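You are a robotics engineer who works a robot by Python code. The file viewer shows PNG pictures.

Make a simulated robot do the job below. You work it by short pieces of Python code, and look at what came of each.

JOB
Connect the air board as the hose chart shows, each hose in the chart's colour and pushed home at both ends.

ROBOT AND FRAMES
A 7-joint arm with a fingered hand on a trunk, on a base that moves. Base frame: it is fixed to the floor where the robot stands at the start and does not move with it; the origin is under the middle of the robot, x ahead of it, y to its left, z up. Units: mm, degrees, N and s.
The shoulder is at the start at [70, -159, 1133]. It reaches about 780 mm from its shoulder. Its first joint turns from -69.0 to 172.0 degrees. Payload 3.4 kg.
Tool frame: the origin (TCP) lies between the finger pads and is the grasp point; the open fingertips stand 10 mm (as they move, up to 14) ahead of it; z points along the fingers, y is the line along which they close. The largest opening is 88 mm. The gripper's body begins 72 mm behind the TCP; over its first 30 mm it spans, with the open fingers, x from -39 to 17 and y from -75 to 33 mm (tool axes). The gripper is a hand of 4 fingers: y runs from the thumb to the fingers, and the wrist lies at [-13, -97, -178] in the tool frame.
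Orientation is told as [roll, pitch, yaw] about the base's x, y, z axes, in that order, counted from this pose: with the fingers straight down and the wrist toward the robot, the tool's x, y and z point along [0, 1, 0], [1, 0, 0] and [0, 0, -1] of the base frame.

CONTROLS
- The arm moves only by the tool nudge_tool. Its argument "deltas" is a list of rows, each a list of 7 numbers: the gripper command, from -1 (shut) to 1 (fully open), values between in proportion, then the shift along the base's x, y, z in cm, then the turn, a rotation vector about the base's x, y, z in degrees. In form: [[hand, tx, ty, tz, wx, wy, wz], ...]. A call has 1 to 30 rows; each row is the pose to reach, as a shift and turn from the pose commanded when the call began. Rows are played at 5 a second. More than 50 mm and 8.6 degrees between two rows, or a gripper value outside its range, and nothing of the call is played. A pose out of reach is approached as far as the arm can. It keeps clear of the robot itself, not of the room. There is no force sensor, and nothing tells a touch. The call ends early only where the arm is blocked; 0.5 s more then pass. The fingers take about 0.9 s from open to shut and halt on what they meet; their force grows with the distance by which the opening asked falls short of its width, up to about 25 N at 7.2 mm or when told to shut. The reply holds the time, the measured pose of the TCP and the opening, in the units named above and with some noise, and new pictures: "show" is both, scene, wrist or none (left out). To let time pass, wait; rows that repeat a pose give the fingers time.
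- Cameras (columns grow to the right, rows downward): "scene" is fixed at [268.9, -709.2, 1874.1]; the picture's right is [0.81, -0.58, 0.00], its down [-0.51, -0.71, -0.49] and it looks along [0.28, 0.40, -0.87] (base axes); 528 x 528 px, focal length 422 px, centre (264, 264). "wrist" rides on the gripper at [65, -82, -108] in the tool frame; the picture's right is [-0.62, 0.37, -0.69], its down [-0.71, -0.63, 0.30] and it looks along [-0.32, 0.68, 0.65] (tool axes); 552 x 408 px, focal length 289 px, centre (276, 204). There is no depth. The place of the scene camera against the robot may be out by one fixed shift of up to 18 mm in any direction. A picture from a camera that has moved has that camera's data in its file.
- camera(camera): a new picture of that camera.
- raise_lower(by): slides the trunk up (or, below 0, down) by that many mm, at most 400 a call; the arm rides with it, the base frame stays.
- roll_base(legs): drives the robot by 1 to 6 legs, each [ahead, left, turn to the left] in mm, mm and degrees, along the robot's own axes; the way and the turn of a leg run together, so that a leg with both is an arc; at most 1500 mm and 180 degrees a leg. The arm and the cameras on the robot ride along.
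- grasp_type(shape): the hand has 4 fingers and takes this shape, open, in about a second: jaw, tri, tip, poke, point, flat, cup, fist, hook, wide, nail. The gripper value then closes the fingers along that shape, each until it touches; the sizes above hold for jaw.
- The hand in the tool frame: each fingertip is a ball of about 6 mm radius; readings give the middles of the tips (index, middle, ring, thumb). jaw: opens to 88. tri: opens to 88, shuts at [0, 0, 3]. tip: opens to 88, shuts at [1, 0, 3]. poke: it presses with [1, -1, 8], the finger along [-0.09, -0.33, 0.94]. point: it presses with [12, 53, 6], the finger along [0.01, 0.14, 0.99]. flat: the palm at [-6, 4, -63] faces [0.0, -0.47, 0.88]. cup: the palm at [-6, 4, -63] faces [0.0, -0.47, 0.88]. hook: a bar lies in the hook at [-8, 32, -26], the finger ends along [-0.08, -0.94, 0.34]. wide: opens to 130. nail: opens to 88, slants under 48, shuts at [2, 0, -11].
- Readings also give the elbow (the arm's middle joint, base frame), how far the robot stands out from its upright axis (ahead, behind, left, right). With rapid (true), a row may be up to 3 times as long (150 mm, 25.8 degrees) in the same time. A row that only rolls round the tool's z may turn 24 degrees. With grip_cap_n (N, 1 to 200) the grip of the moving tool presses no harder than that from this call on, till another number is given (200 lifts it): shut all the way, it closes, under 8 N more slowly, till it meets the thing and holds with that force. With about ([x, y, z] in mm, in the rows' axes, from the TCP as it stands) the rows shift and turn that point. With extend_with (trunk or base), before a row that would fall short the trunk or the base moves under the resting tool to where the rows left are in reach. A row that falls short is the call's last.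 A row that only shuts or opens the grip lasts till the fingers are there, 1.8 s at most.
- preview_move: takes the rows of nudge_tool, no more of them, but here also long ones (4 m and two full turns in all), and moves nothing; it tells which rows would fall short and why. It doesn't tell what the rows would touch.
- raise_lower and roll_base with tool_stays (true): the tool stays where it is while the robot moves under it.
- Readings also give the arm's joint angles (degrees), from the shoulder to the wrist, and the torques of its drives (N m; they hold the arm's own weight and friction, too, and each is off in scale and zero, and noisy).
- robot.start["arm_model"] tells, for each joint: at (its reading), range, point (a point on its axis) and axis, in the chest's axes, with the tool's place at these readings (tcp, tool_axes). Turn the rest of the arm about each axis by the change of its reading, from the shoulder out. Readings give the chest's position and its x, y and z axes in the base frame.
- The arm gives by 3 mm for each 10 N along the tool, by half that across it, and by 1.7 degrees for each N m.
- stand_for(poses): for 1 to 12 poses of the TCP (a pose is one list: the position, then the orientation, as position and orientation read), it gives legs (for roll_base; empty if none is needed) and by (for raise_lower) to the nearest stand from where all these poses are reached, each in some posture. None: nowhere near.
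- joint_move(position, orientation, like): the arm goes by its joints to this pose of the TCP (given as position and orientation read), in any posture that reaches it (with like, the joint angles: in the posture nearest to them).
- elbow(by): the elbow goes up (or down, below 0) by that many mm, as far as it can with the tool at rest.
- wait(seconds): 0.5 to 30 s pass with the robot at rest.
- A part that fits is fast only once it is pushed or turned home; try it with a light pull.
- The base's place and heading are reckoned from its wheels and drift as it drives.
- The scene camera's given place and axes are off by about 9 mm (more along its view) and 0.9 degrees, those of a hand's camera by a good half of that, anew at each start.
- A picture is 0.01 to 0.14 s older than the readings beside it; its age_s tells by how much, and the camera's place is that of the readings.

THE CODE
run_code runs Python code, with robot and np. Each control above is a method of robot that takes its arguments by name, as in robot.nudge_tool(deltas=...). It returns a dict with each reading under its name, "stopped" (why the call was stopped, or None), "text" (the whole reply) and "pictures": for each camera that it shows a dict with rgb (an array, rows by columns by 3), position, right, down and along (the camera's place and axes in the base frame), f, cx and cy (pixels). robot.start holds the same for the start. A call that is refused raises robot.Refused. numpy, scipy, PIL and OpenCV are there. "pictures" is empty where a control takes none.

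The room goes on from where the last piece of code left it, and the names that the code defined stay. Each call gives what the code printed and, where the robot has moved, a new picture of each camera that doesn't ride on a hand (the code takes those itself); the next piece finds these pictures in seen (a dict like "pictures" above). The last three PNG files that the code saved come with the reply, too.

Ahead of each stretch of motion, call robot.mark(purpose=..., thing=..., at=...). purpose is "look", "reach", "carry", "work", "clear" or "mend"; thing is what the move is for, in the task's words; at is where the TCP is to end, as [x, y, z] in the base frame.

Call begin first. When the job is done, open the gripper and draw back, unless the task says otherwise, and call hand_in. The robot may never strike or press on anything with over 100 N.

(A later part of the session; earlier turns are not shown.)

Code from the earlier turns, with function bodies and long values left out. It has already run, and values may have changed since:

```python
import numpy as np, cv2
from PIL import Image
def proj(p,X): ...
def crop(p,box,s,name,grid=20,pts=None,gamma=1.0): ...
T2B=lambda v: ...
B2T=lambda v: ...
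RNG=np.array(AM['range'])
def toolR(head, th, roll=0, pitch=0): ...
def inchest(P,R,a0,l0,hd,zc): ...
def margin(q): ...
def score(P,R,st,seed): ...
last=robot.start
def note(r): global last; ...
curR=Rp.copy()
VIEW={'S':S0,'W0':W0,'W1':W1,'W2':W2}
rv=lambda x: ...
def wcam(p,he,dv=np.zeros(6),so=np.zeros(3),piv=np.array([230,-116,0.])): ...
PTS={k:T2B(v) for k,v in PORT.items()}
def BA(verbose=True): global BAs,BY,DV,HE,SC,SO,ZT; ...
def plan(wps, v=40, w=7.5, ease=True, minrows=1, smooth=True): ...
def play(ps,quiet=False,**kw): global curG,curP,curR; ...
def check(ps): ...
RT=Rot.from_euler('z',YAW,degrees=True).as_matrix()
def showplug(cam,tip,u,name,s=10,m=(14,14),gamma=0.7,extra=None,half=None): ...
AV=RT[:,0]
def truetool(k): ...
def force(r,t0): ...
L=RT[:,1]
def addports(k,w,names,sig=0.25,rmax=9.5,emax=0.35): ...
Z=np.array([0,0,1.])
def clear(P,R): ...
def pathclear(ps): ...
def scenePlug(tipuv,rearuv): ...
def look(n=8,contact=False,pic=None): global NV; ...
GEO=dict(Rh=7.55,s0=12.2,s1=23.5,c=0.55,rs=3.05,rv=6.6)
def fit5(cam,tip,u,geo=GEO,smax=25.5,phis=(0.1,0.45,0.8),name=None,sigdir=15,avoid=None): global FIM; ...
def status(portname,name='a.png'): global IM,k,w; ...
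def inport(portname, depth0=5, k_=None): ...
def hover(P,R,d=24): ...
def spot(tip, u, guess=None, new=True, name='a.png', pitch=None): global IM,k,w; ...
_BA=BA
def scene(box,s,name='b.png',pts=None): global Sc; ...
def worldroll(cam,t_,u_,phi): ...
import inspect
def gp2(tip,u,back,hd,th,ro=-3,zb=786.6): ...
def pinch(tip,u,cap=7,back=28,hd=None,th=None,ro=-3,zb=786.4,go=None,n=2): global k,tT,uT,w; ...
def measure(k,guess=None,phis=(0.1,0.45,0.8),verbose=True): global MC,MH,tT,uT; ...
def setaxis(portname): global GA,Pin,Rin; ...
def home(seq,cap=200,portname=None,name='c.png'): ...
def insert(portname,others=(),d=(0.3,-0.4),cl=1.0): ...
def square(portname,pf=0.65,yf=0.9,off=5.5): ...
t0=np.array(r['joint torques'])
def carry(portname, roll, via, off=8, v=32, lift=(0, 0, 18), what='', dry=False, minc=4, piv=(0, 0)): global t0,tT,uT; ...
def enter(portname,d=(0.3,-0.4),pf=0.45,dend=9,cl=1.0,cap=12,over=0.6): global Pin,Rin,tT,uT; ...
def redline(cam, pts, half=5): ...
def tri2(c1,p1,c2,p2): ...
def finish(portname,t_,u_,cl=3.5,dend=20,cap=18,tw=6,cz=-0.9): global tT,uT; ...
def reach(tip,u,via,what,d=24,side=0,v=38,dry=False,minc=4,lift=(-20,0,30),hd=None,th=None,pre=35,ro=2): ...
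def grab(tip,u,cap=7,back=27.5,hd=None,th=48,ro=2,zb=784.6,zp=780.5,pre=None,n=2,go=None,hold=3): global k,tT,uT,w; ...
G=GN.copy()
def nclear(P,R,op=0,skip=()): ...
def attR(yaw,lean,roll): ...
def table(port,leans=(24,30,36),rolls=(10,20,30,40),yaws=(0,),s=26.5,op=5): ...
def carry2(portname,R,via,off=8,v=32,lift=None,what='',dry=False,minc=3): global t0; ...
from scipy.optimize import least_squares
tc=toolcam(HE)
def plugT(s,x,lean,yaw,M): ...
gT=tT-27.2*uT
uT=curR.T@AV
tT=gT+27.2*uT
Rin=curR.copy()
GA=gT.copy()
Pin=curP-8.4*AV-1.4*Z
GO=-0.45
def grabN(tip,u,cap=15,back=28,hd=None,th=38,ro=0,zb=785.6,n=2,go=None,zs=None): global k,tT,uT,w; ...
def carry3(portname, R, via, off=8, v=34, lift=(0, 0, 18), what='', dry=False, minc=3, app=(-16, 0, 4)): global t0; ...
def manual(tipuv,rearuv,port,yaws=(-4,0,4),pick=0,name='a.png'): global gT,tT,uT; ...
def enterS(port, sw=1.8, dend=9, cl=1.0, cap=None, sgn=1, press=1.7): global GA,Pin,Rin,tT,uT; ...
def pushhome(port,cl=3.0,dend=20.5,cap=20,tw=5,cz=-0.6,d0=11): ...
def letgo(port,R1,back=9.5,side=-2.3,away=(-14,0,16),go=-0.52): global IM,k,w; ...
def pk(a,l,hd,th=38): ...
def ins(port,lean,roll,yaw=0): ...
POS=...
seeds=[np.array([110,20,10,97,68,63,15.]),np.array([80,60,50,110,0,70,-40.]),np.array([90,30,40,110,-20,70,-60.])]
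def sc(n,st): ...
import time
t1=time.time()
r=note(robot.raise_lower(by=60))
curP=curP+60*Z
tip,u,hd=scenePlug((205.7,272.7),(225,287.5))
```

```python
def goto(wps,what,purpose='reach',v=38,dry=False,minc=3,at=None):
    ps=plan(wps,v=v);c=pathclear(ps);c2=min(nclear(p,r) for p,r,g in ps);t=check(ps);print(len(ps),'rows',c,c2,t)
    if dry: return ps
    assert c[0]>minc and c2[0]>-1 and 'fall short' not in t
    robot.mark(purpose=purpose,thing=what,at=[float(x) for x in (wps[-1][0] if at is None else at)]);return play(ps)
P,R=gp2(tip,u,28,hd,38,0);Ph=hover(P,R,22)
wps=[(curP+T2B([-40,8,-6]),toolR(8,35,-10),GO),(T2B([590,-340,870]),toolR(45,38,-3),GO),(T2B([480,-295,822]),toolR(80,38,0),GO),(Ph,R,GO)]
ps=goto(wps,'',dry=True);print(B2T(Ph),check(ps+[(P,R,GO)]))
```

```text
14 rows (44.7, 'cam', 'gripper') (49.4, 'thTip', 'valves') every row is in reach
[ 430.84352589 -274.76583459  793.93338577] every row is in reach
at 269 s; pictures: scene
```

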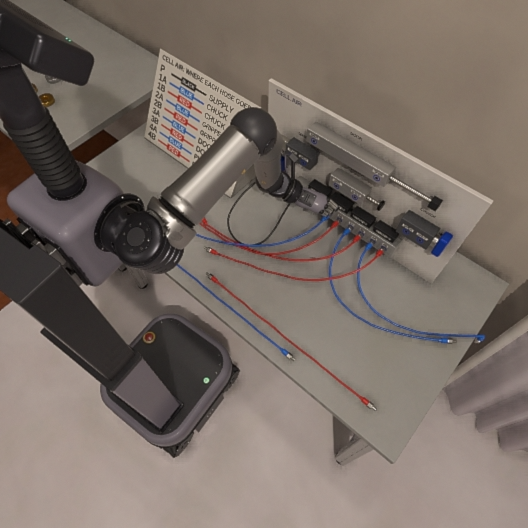

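```python
goto(wps,'left plug of the red hose for 1B',at=P)
tip,u=spot(tip,u);scene((100,150,420,420),3.4,'b.png')
table('1B',leans=(20,26),rolls=(-8,-14,-20),s=28)
```

```text
14 rows (44.7, 'cam', 'gripper') (49.4, 'thTip', 'valves') every row is in reach
t 272.7 tcp [ 430.4 -274.7  795.2] err [-0.4  0.1  1.3] 0.3 gap 23.4 q [77, 3, -15, 128, -37, 101, 34]
plug [ 431.1 -242.1  787.6] hd 89.2 moved [ 0.5 -2.9 -0. ] fit 0.3 pitch -0.9
0 20 -8 (-1.2, 'cam', 'gripper') (-0.6, 'ixMid', '2A') (-2.2, 'ixMid', '2A') every row is in reach
0 20 -14 (10.4, 'cam', 'gripper') (2.7, 'ixMid', '2A') (1.8, 'ixMid', '2A') every row is in reach
0 20 -20 (11.3, 'cam', 'board') (6.2, 'ixMid', '2A') (4.6, 'ixDIP', '2A') every row is in reach
0 26 -8 (-3.4, 'cam', 'gripper') (-1.0, 'ixMid', '2A') (-2.6, 'ixMid', '2A') every row is in reach
0 26 -14 (8.2, 'cam', 'gripper') (2.4, 'ixMid', '2A') (1.4, 'ixMid', '2A') every row is in reach
0 26 -20 (17.7, 'thenar', 'manifold') (5.8, 'ixMid', '2A') (4.5, 'ixDIP', '2A') every row is in reach
at 273 s; pictures: scene, a.png, b.png
```

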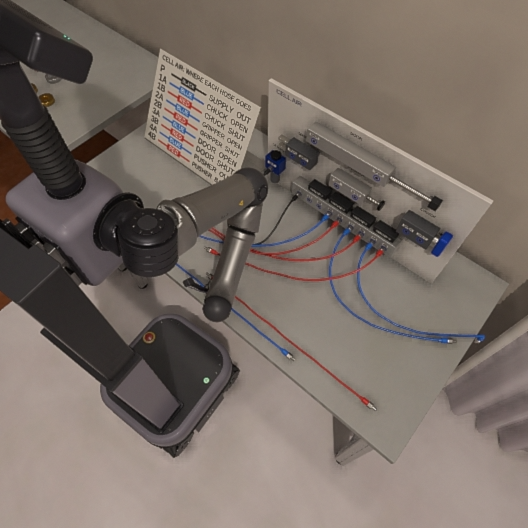

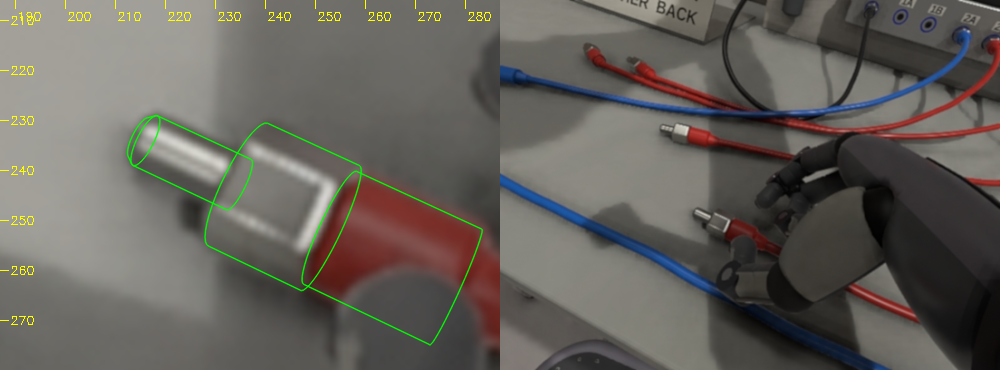

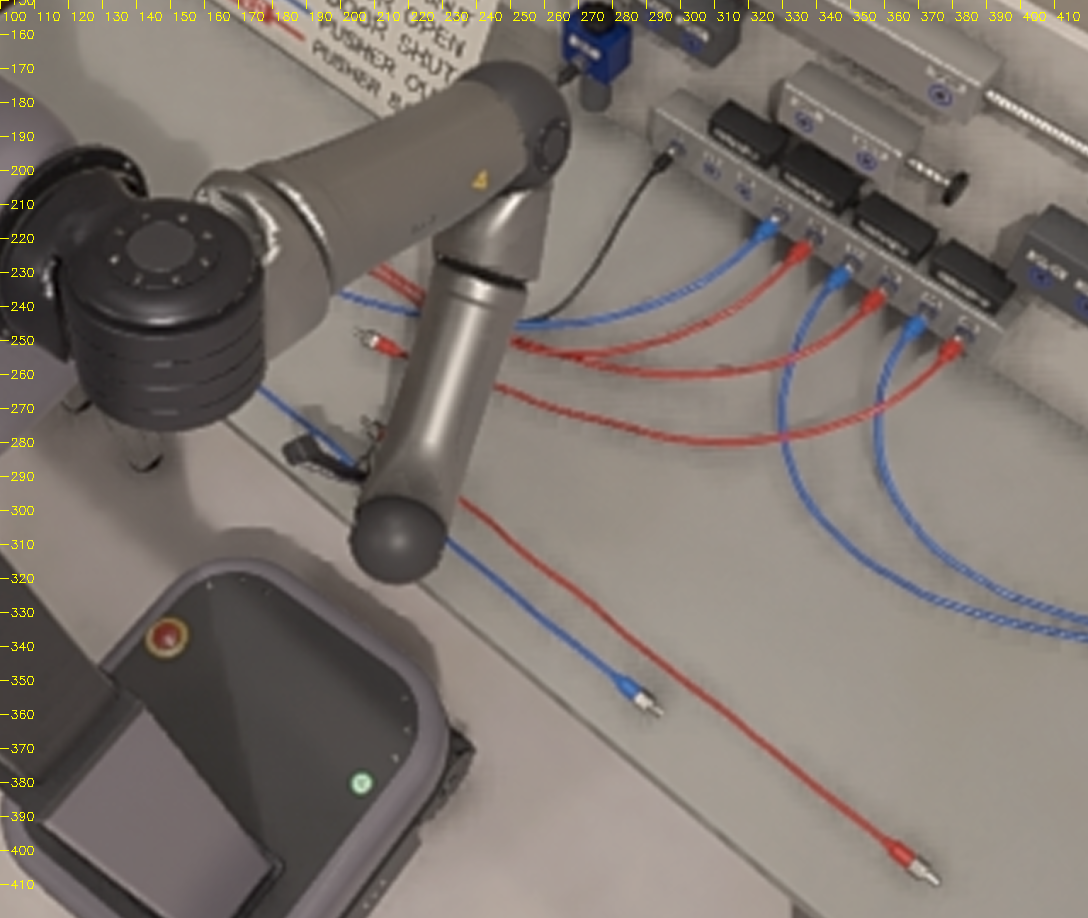

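```python
assert grabN(tip,u,cap=18,th=38)
ln=np.clip(np.degrees(np.arctan2(uT[2],uT[0])),20,30)
carry3('1B',attR(0,ln,-20),[([500,-285,850],toolR(75,ln+20,-2)),([600,-320,905],toolR(42,ln+24,-8)),([695,-362,885],toolR(12,ln+10,-17))],lift=(8,0,18),what='red hose plug to 1B')
k,w=look(8);addports(k,w,['1A','1B'],emax=0.3)
crop(w,(195,185,320,285),9,'b.png',gamma=0.6,grid=10,pts=[proj(w,PTS['1B'])])
manual((232.2,212.4),(297.5,256.8),'1B',yaws=())
```

```text
defl [-0.3 -0.   2.6] ball z [789.1, 789.0]
t 275.0 fit 0.24 dir [0.034 0.988 0.154] s 28.0 axis above tips -1.9 lean 29.0 tips [  3.7   7.1 -11. ] [  2.9 -13.2 -11.5]
17 rows (29.0, 'cam', 'gripper') (9.7, 'ixMid', '2A') every row is in reach
t 279.6 tcp [ 759.4 -376.5  843.1] err [ 0.3 -1.3 -0.4] 0.3 gap 5.3 q [92, 14, 29, 80, 61, 82, 4]
held
1A [0.8 1.1] 0.44 skip; 1B [0.2 1. ] 0.46 skip; 
yaw 0 s,x,lean [29.4  2.3 19.9] [-0.7 -0.4  0.6  0.7] tip-port [-8.6  3.   6.2] [0.99 0.05 0.15]
at 280 s; pictures: scene, b.png, a.png
```

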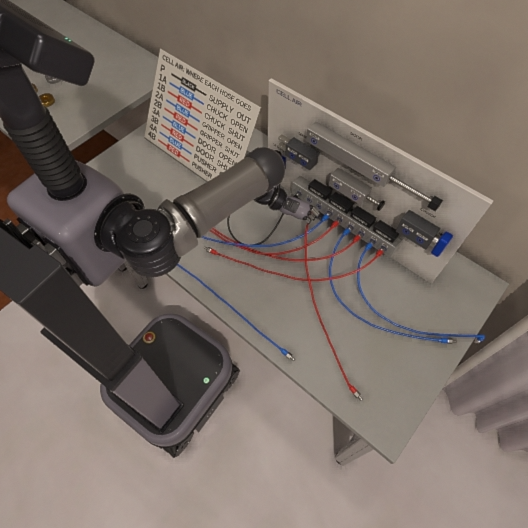

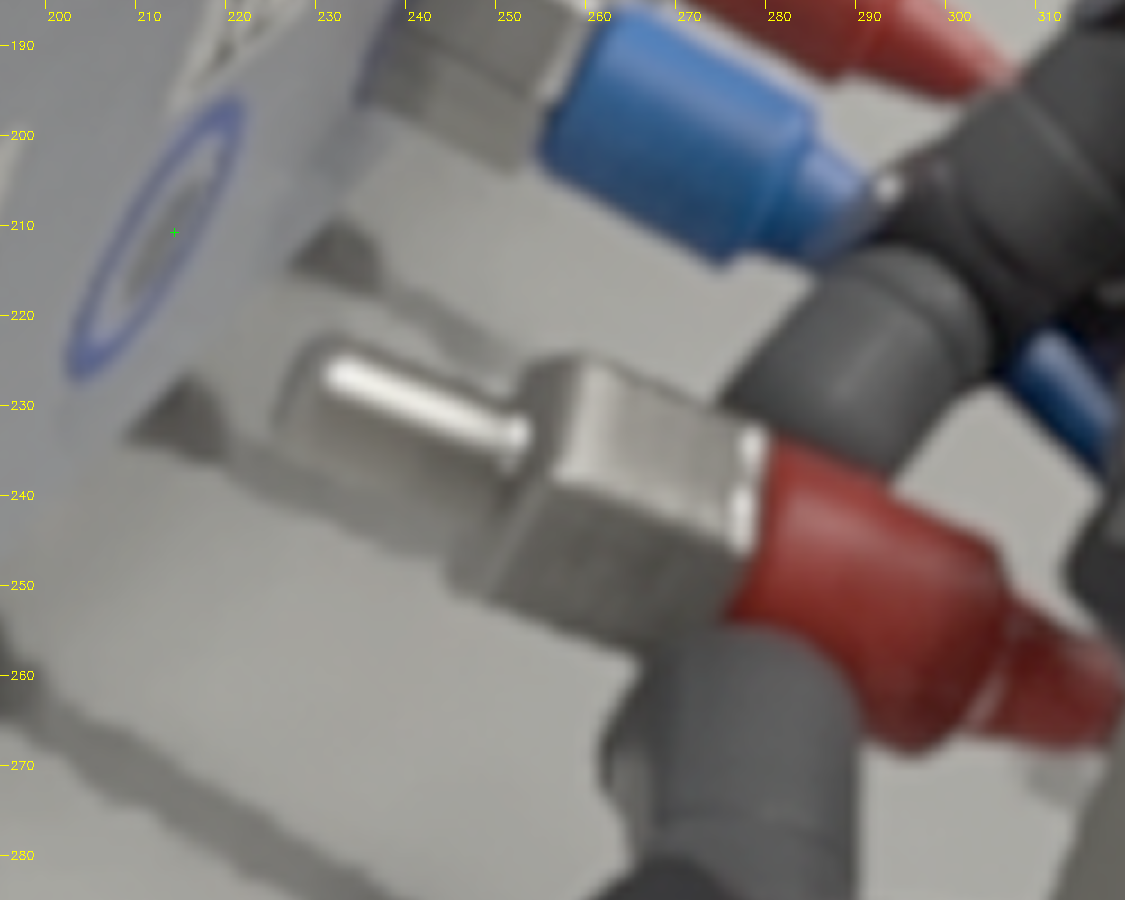

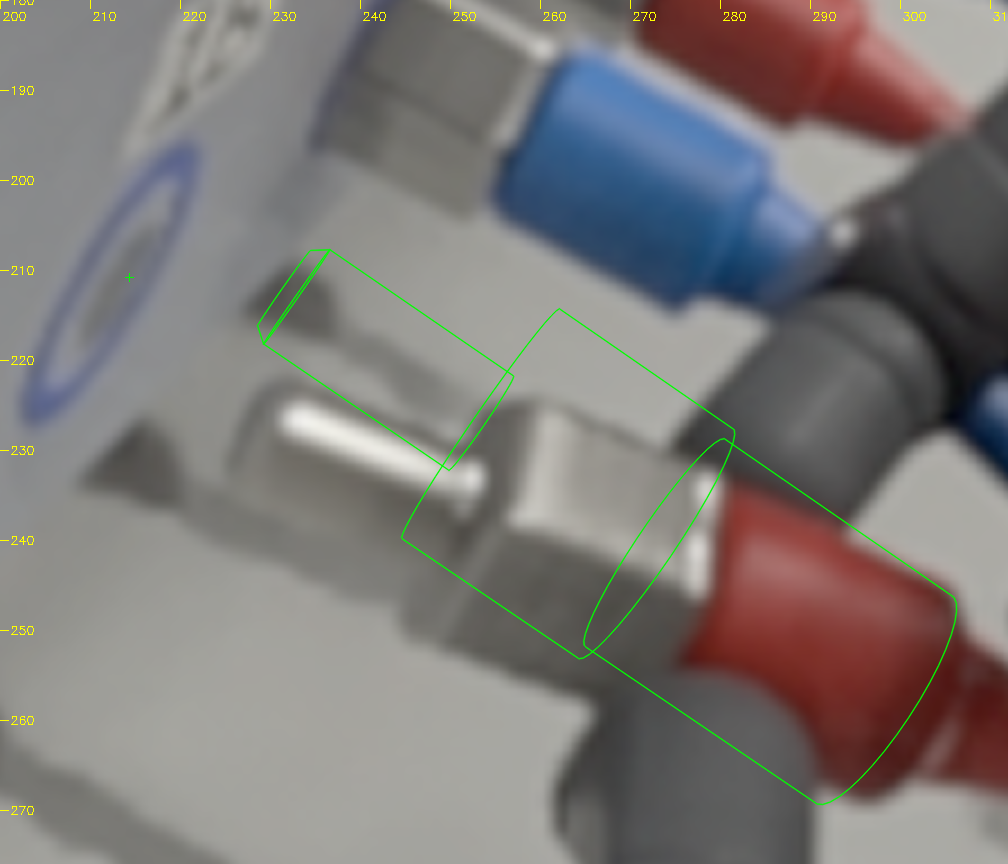

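```python
def overlays(tipuv,rearuv,yaws,name='a.png',s=6):
    f=np.array(VIEW[k]['read']['fingertips']);M=(f[0]+f[3])/2+[0,.4,0];Pa,Ra=truetool(k);ww=wcam(VIEW[k],HE,DV.get(k,np.zeros(6)));ims=[]
    for yaw in yaws:
        def res(z):
            t,u=plugT(*z,yaw,M);return np.r_[proj(tc,t)-tipuv,proj(tc,t-38.6*u)-rearuv]
        o=least_squares(res,[27,-1,20]);t,u=plugT(*o.x,yaw,M);im=showplug(ww,Pa+Ra@t,Ra@u,None,s=s,half=(48,36),gamma=0.6)
        cv2.putText(im,'yaw %g'%yaw,(30,50),0,0.7,(0,255,255),2);ims.append(im[:430,:570])
    Image.fromarray(np.vstack([np.hstack(ims[:2]),np.hstack(ims[2:4])])).save(name)
print(last['fingertips'])
manual((229.3,228.5),(299.5,256.5),'1B',yaws=(5,10,15,20),pick=13,name='b.png')
overlays((229.3,228.5),(299.5,256.5),(5,10,15,20))
Pa,Ra=truetool(k);f=np.array(last['fingertips']);av=[(Pa+Ra@(f[3]),7),(Pa+Ra@f[0],5)]
t_,u_=Pa+Ra@tT,Ra@uT
for it in range(2): t_,u_,c,x=fit5(w,t_,u_,GEO,avoid=av);uu=Ra.T@u_;print(round(c,2),B2T(u_).round(3),'yaw',np.degrees(-np.arcsin(uu[1])).round(1),proj(w,t_).round(1))
```

```text
[[3.2, 7.2, -9.4], [-7.2, -2.2, -48.5], [-20.4, -3.8, -54.9], [-0.6, -13.4, -11.3]]
yaw 5 s,x,lean [27.7 -0.3 34.5] [-1.9 -0.3  1.6  0.9] tip-port [-9.8  2.  -3.9] [ 0.99  0.05 -0.12]
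yaw 10 s,x,lean [27.3 -0.5 26.1] [-1.6 -0.7  1.5  1.4] tip-port [-10.4   5.4  -1.1] [ 0.98  0.18 -0.01]
yaw 15 s,x,lean [27.1 -0.4 18.4] [-0.6 -0.5  0.6  0.9] tip-port [-11.4   8.8   1.5] [0.95 0.3  0.08]
yaw 20 s,x,lean [27.5  0.3 12.2] [ 0.4  0.4 -0.4 -0.8] tip-port [-12.6  12.2   3.7] [0.9  0.41 0.14]
yaw 13 s,x,lean [27.1 -0.5 21.3] [-1.1 -0.7  1.   1.2] tip-port [-11.    7.5   0.5] [0.97 0.25 0.05]
0.34 [0.943 0.323 0.083] yaw 16.1 [227.1 227.3]
0.33 [0.943 0.322 0.081] yaw 16.1 [227.  227.3]
at 280 s; pictures: b.png, a.png
```

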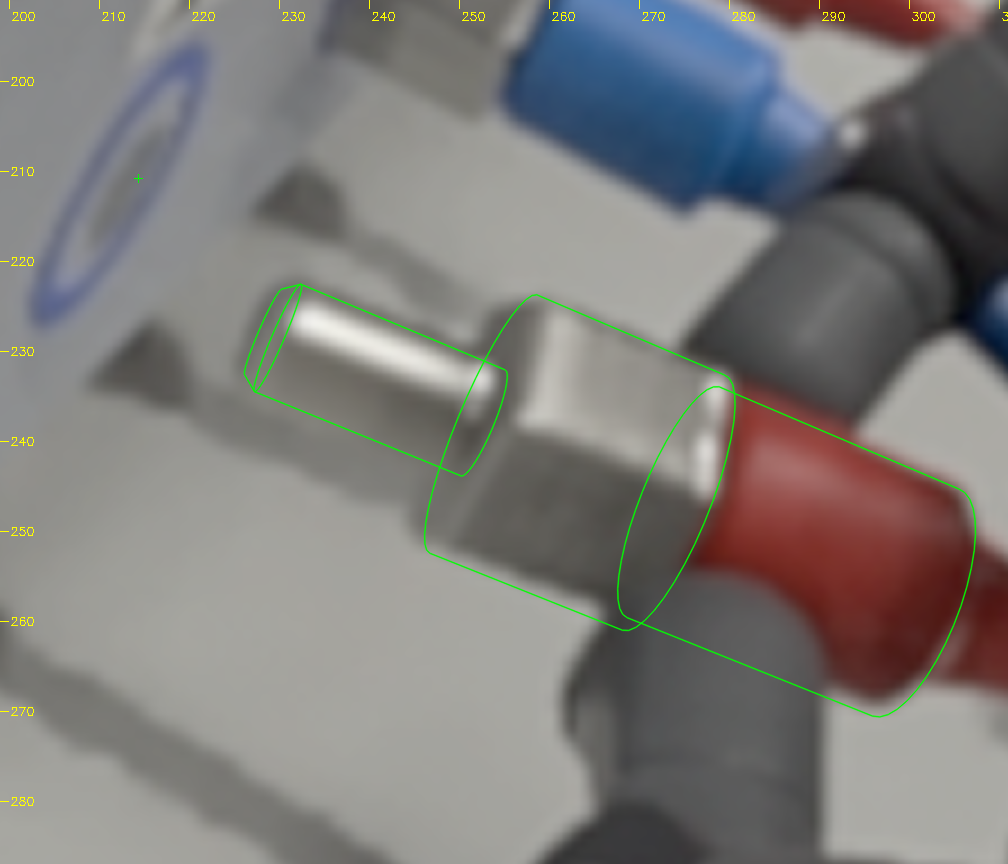

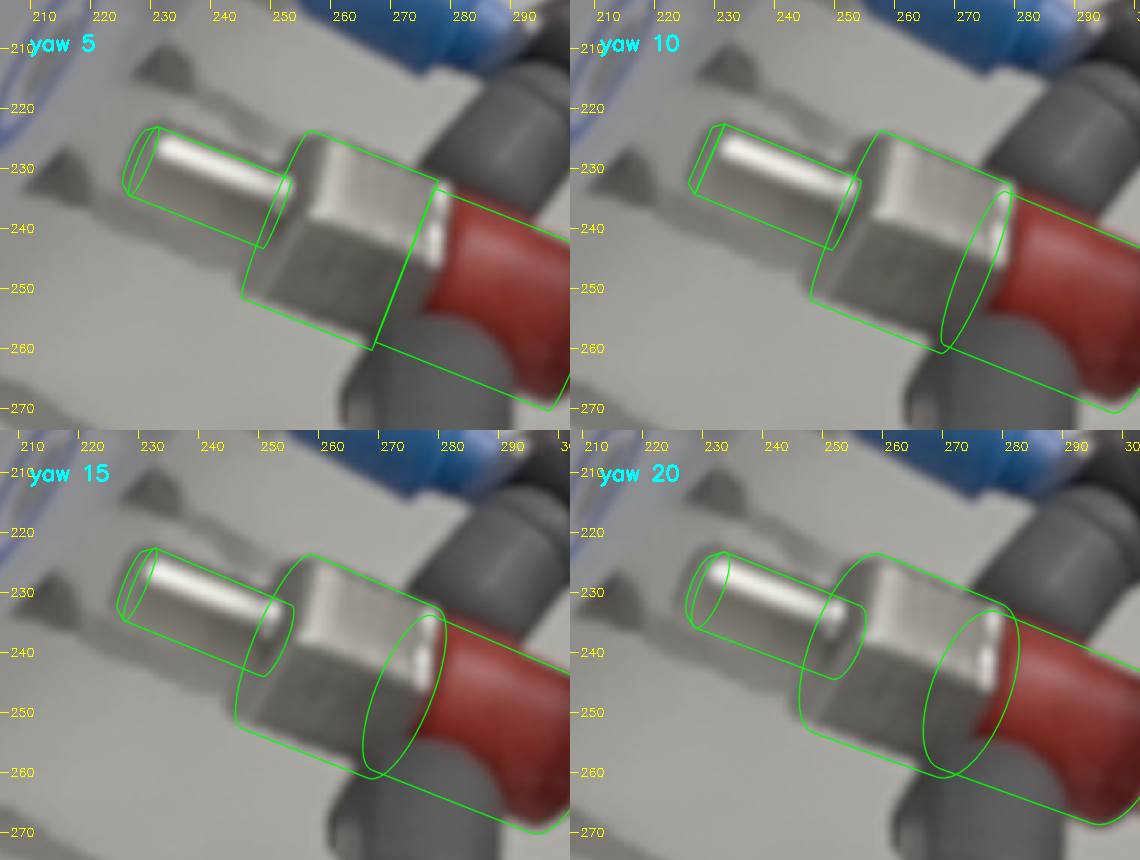

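```python
manual((228.8,228.2),(299.5,256.5),'1B',yaws=(),pick=16.5)
def nudge(port,A0,off=(-4.5,0,0),cap=None):
    global k,w,Pa,Ra
    Pa,Ra=truetool(k);X=PTS[port];Rn=A0@curR;Pn=curP+(X+T2B(off)-A0@Ra@tT-Pa)
    s=(tT-gT)@uT;Ph=X+(12.5-s)*AV-Rn@gT;print(clear(Pn,Rn),nclear(Pn,Rn),clear(Ph,Rn),nclear(Ph,Rn))
    assert clear(Pn,Rn)[0]>2
    robot.mark(purpose='work',thing='push the plug home in port '+port,at=[float(x) for x in Ph])
    play(plan([(Pn,Rn,-1)],v=15,w=7.5,ease=False),quiet=True,**({} if cap is None else {'grip_cap_n':cap}))
    k,w=look(6);Pa,Ra=truetool(k);print(last['clock'],last['fingertips'][0],last['fingertips'][3],B2T(Pa+Ra@tT-X).round(1),B2T(Ra@uT).round(2))
    showplug(w,Pa+Ra@tT,Ra@uT,'a.png',s=9,half=(56,48),gamma=0.6,extra=[proj(w,X)])
nudge('1B',rv(Z*-9)@rv(L*1.5))
```

```text
yaw 16.5 s,x,lean [27.3 -0.1 16.5] [-0.2 -0.1  0.2  0.3] tip-port [-11.6   9.9   2.2] [0.94 0.33 0.1 ]
(20.2, 'cam', 'gripper') (4.9, 'ixDIP', '2A') (8.7, 'cam', 'board') (6.1, 'thIP', 'manifold')
280.5 [4.9, 7.0, -10.2] [-0.6, -13.4, -11.3] [-4.5 -0.3  0.2] [0.98 0.18 0.07]
at 280 s; pictures: scene, a.png
```

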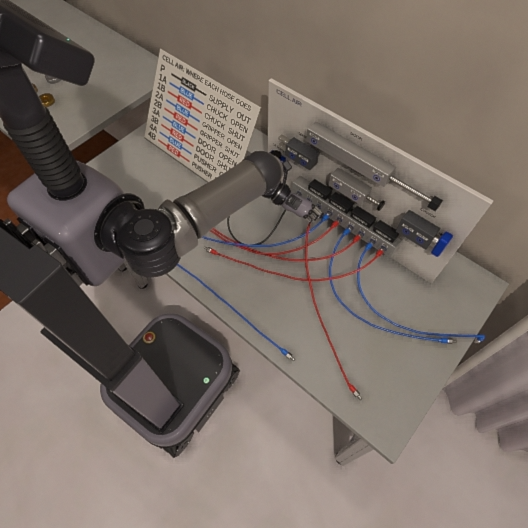

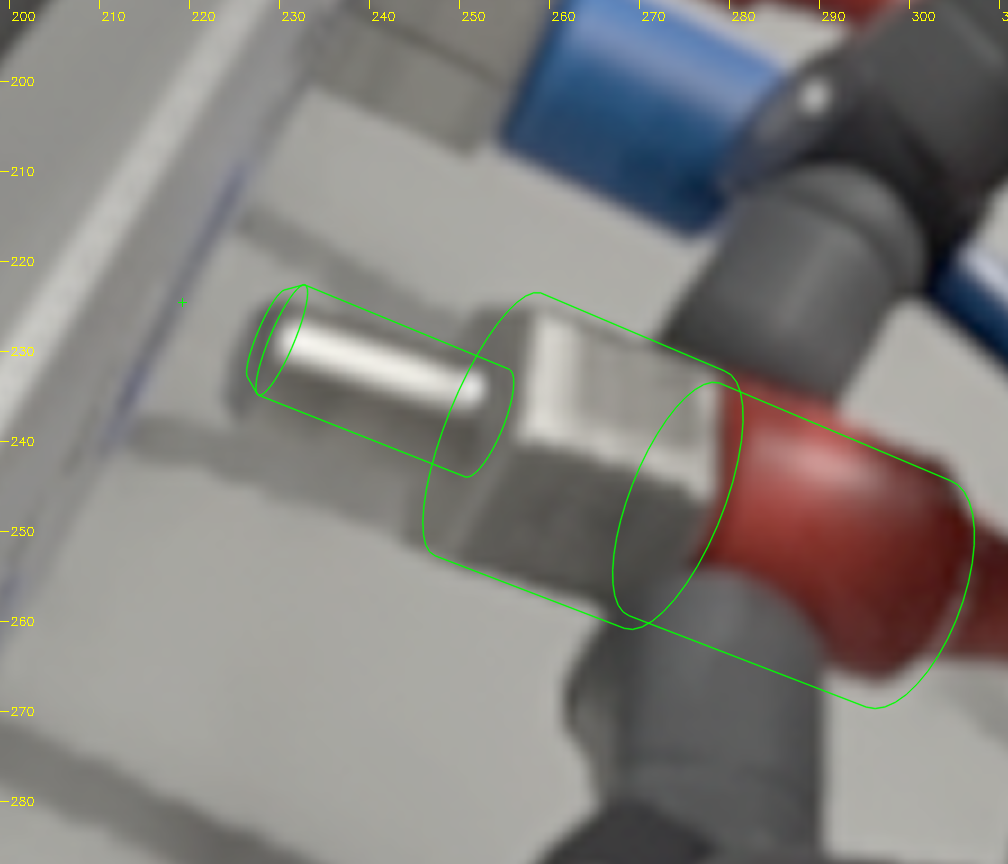

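```python
manual((227.2,231),(299,254),'1B',yaws=(17,19,23),pick=20.5,name='b.png')
Pa,Ra=truetool(k);f=np.array(last['fingertips']);av=[(Pa+Ra@(f[3]),7),(Pa+Ra@f[0],5)]
t_,u_=Pa+Ra@tT,Ra@uT
for it in range(2): t_,u_,c,x=fit5(w,t_,u_,GEO,avoid=av);uu=Ra.T@u_;print(round(c,2),B2T(u_).round(3),'yaw',np.degrees(-np.arcsin(uu[1])).round(1),proj(w,t_).round(1))
print(proj(w,PTS['1B']))
```

```text
yaw 17 s,x,lean [27.1 -0.7 21.9] [-1.1 -0.7  1.1  1.3] tip-port [-3.9 -1.  -2. ] [ 0.99  0.16 -0.01]
yaw 19 s,x,lean [27.1 -0.5 18.9] [-0.7 -0.5  0.7  0.9] tip-port [-4.1  0.4 -1. ] [0.98 0.21 0.02]
yaw 23 s,x,lean [27.4  0.  13.8] [ 0.3  0.3 -0.3 -0.5] tip-port [-4.6  3.2  0.9] [0.95 0.3  0.07]
yaw 20.5 s,x,lean [27.2 -0.4 16.9] [-0.3 -0.3  0.3  0.5] tip-port [-4.3  1.5 -0.2] [0.97 0.24 0.04]
0.43 [0.941 0.321 0.109] yaw 23.3 [226.8 230.1]
0.42 [0.939 0.326 0.108] yaw 23.6 [226.8 230.2]
[219.22419411 224.5957662 ]
at 280 s; pictures: b.png
```

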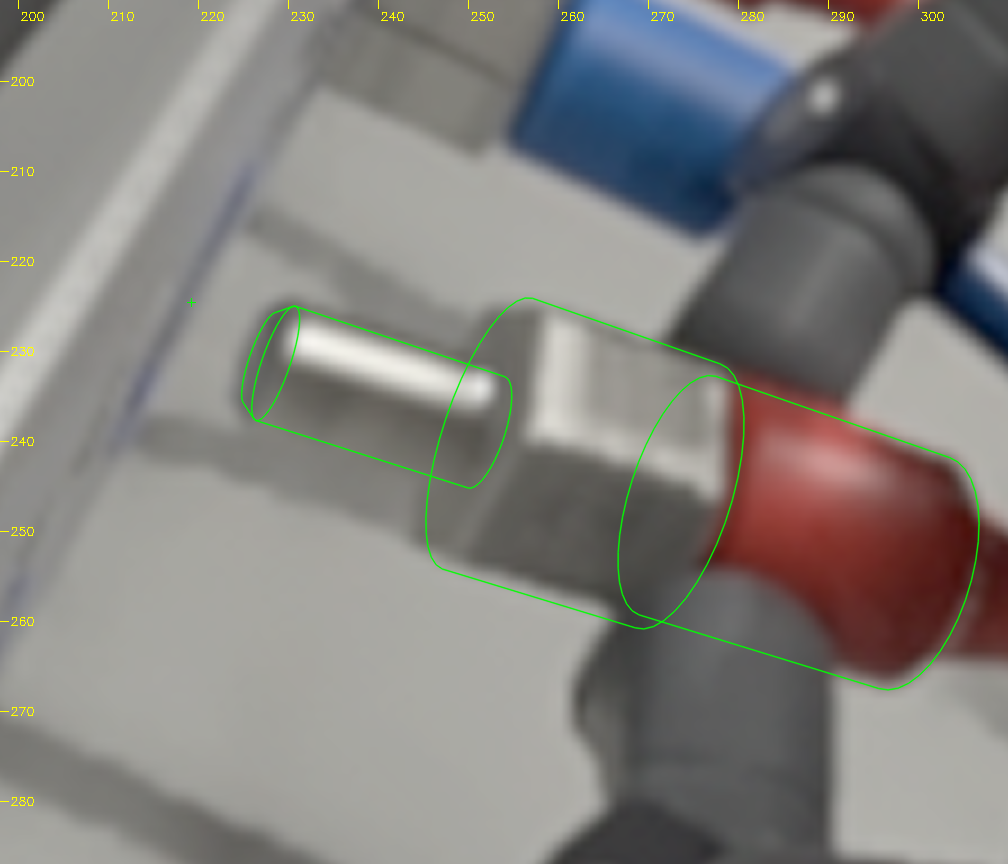

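```python
manual((227.2,231),(299,254),'1B',yaws=(),pick=22,name='b.png')
exec(inspect.getsource(enterS).replace('assert c[0]>0','assert c[0]>-2.5').replace('press=1.7):','press=1.7,adj=(0,0,0)):').replace('X=PTS[port];ww','X=PTS[port]+T2B(adj);ww'))
enterS('1B',sw=2.4,press=1.5,adj=(0,.2,-.4),cl=1.2)
```

```text
yaw 22 s,x,lean [27.3 -0.2 15. ] [ 0.   0.  -0.  -0.1] tip-port [-4.5  2.5  0.5] [0.96 0.28 0.06]
clear (-0.4, 'ixDIP', '2A')
defl [-1.4 -1.  -0.5] F [ 4.1  1.6 -0. ] tips [  3.6   8.  -10.2] [ -0.9 -11.4 -11.7] sep 20.0 tip-port [ 7.5  0.7 -0.8]
282.6
at 283 s; pictures: scene, b.png, c.png, a.png
```

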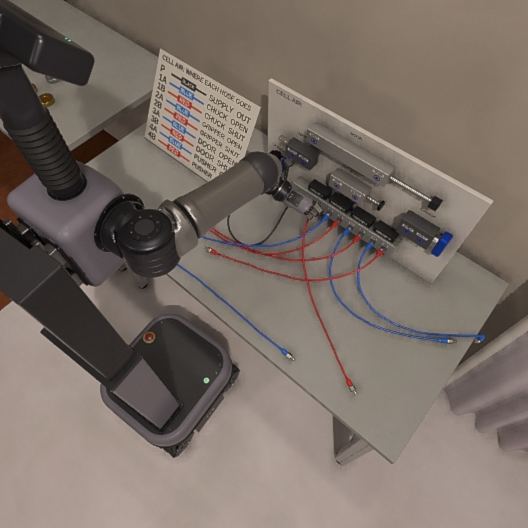

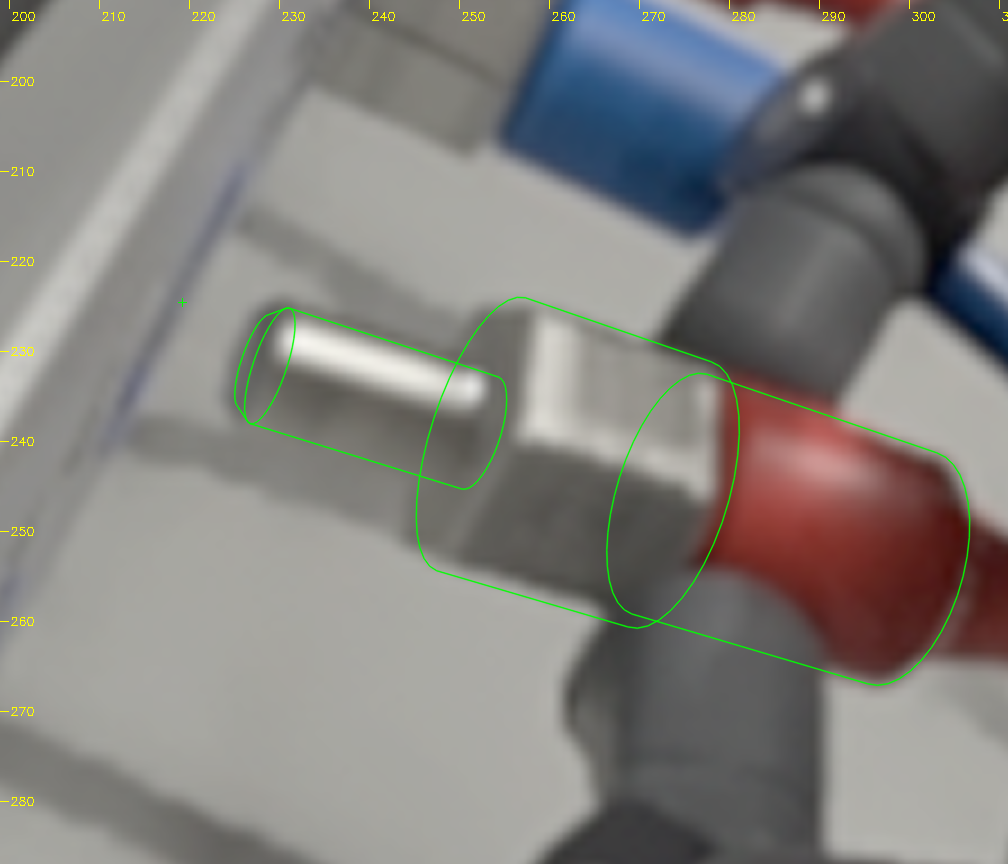

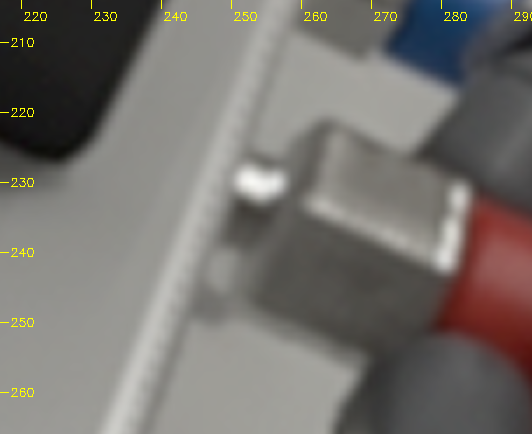

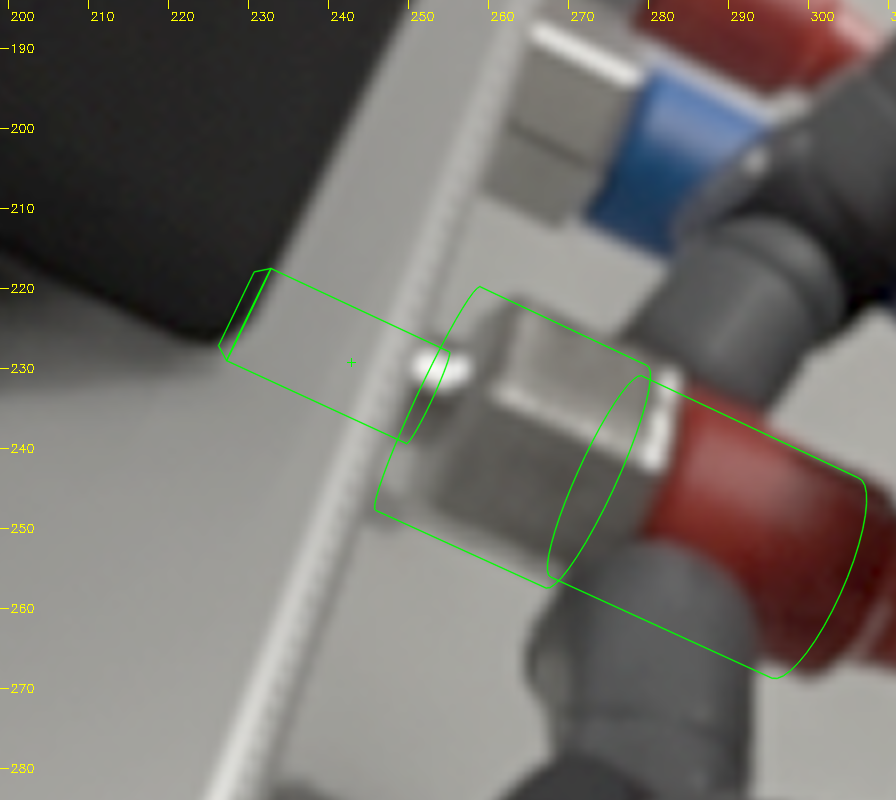

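```python
def reyaw(A0):
    global Rin,Pin,uT,tT
    Gp=Pin+Rin@GA;s=(tT-gT)@uT;Rin=A0@Rin;Pin=Gp-Rin@GA;uT=Rin.T@AV;tT=gT+s*uT
reyaw(rv(Z*6));Pin=Pin+1.2*AV;tT=tT-1.6*uT
d,F=pushhome('1B',tw=-5,d0=9.5,cl=2.6,dend=20)
if d>12.3 and F[0]>9: letgo('1B',attR(0,34,-14));scene((100,150,420,420),3.4,'b.png')
```

```text
clear ((9.1, 'cam', 'gripper'), (2.6, 'ixMid', '2A'))
defl [-8.2 -3.   0.4] F [17.9  5.3  0. ] tips [  3.6   8.  -10.2] [ -2.7 -10.4 -13.8] sep 19.8 tip-port [11.3 -0.  -0.6]
at 284 s; pictures: scene, c.png
```

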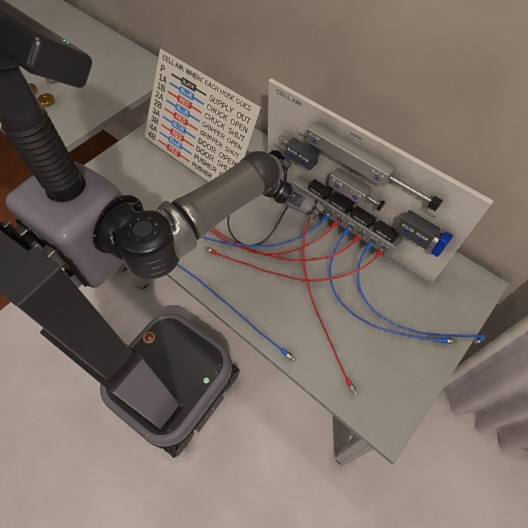

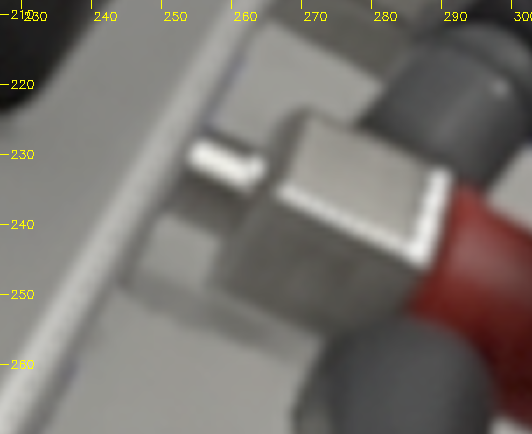

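```python
k,w=look(6,contact=True);X=PTS['1B'];showplug(w,X+7*AV,AV,'a.png',s=8,half=(66,54),gamma=0.6,extra=[proj(w,X)]+[proj(w,X+9.3*(np.cos(t)*L+np.sin(t)*Z)) for t in np.arange(0,6.2,0.52)])
t_,u_=inport('1B',7);print(force(last,t0).round(1))
Image.fromarray(cv2.resize(w['rgb'],None,fx=1.5,fy=1.5,interpolation=cv2.INTER_CUBIC)).save('b.png')
```

```text
fit 0.36 depth 7.8 dir [0.993 0.115 0.004] across [-0.  -0.2  0.2] s 24.4 axis-tips [ 0.1 -0.9 -0.2] tips-port [-16.6  -1.2   0.4]
[17.9  5.3  0. ]
at 284 s; pictures: a.png, b.png
```

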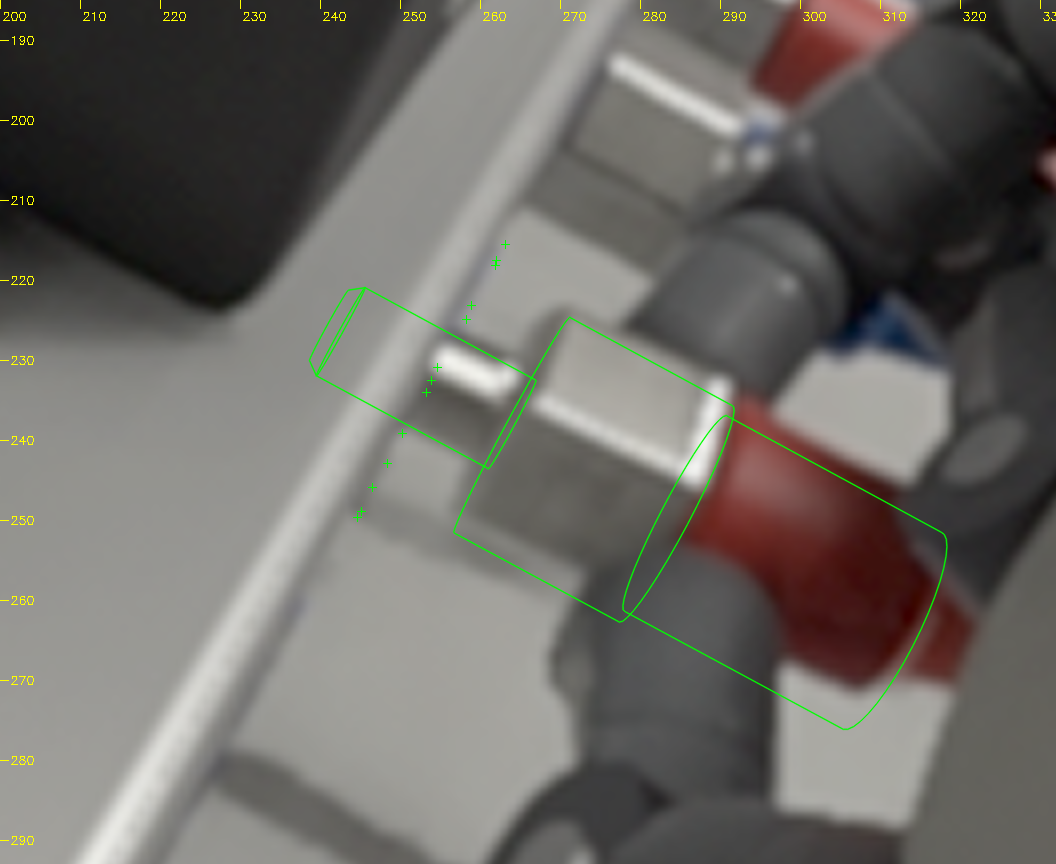

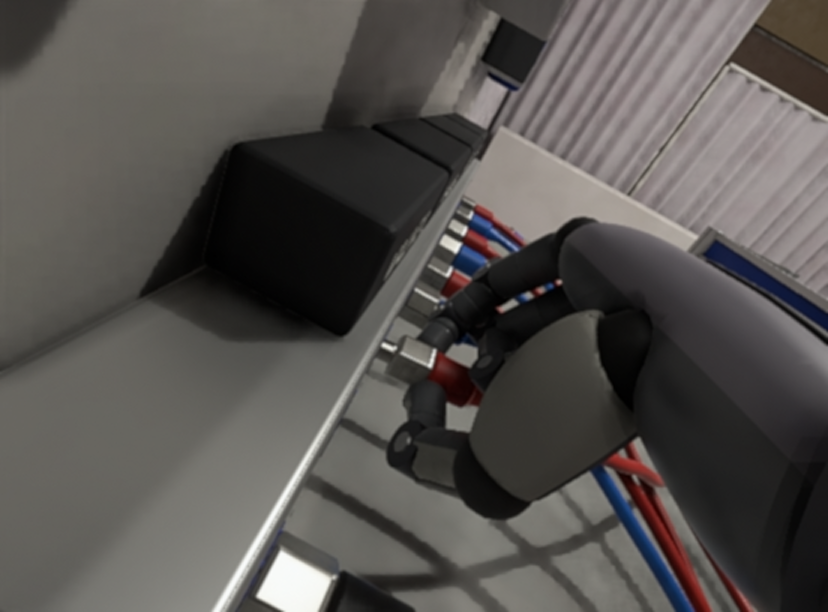

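```python
def regripN(port,depth,R,s=29,unload=7,side=-2.0,go=-0.52,cap=20,adj=(0,0,0)):
    global Pin,Rin,GA,gT,tT,uT,t0
    GA=np.array([2.3,-2.1,-11.0]);gT=GA.copy();Rin=R;uT=R.T@AV;tT=gT+s*uT;Pin=PTS[port]+T2B(adj)-R@tT;Pg=Pin+depth*AV
    P0=curP-unload*AV+side*L
    robot.mark(purpose='work',thing='push the plug home in port '+port,at=[float(x) for x in Pin+13*AV])
    r=play([(P0,curR,-1),(P0,curR,go),(Pg,R,go),(Pg,R,-1)],quiet=True,grip_cap_n=cap);t0=np.array(r['joint torques']);print(r['fingertips'][0],r['fingertips'][3])
    return status(port,'b.png')
regripN('1B',7.5,attR(0,25,-20),adj=(0,.3,-.3))
showplug(w,X+7.5*AV,AV,'a.png',s=8,half=(66,54),gamma=0.6,extra=[proj(w,X)]);t_,u_=inport('1B',7.5)
```

```text
[2.8, 8.1, -11.2] [2.1, -12.4, -11.9]
defl [-1.1 -0.6  0.1] F [0. 0. 0.] tips [  2.8   8.1 -11.2] [  2.1 -12.4 -11.9] sep 20.5 tip-port [ 6.4 -0.5 -0.2]
fit 0.26 depth 7.0 dir [ 0.995 -0.085 -0.043] across [-0.  -0.1  0.2] s 29.5 axis-tips [0.2 1.9 0.9] tips-port [-22.7  -0.1   0.3]
at 287 s; pictures: scene, b.png, a.png
```

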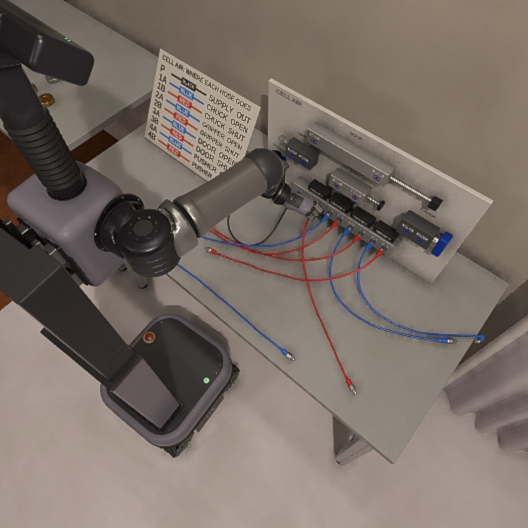

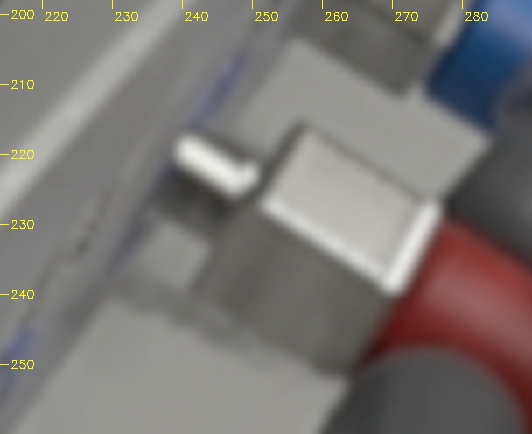

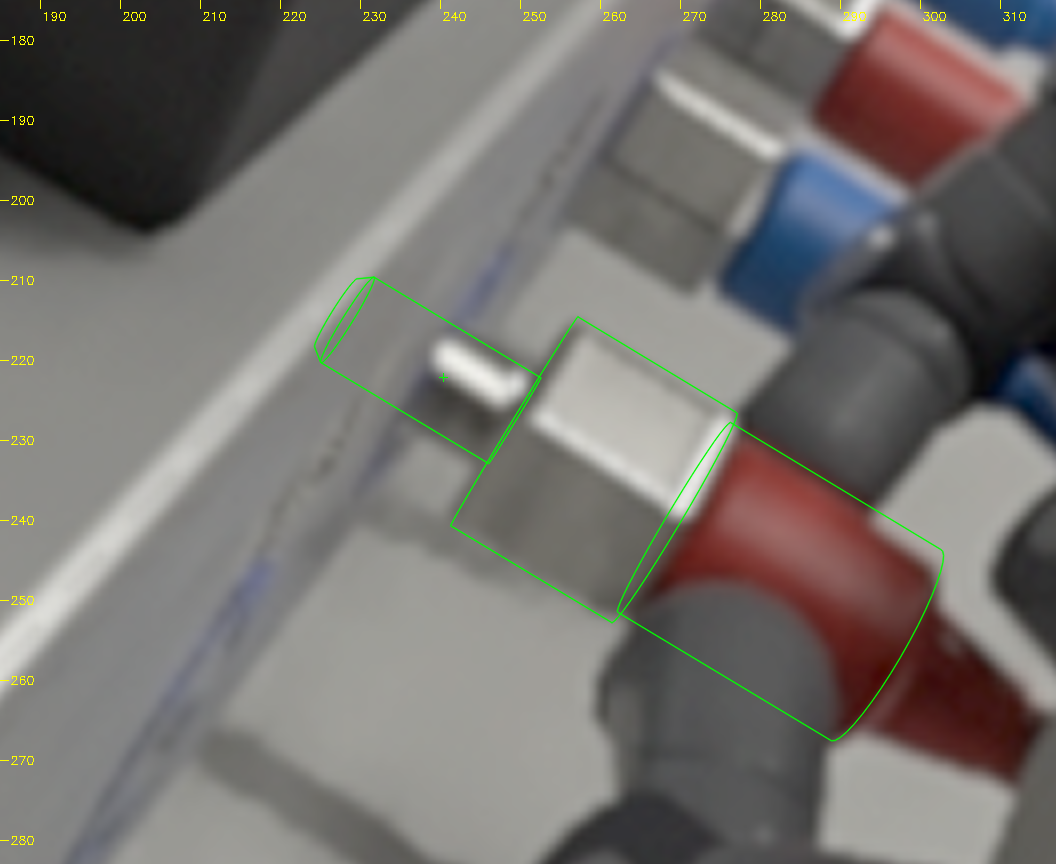

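```python
d,F=pushhome('1B',tw=-6,d0=11,cl=3.8,dend=21.5,cap=22)
showplug(w,X+12.2*AV,AV,'b.png',s=8,half=(66,54),gamma=0.6,extra=[proj(w,X)])
if d>13.2 and F[0]>9: letgo('1B',attR(0,34,-14),back=10,side=-3)
```

```text
clear ((8.1, 'cam', 'gripper'), (1.8, 'ixMid', '2A'))
defl [-9.8 -3.2  0.9] F [18.2  3.3 -1. ] tips [ 2.7  9.  -9.9] [  1.6 -11.3 -12.9] sep 20.5 tip-port [11.7  0.7  0.1]
at 289 s; pictures: scene, c.png, b.png
```

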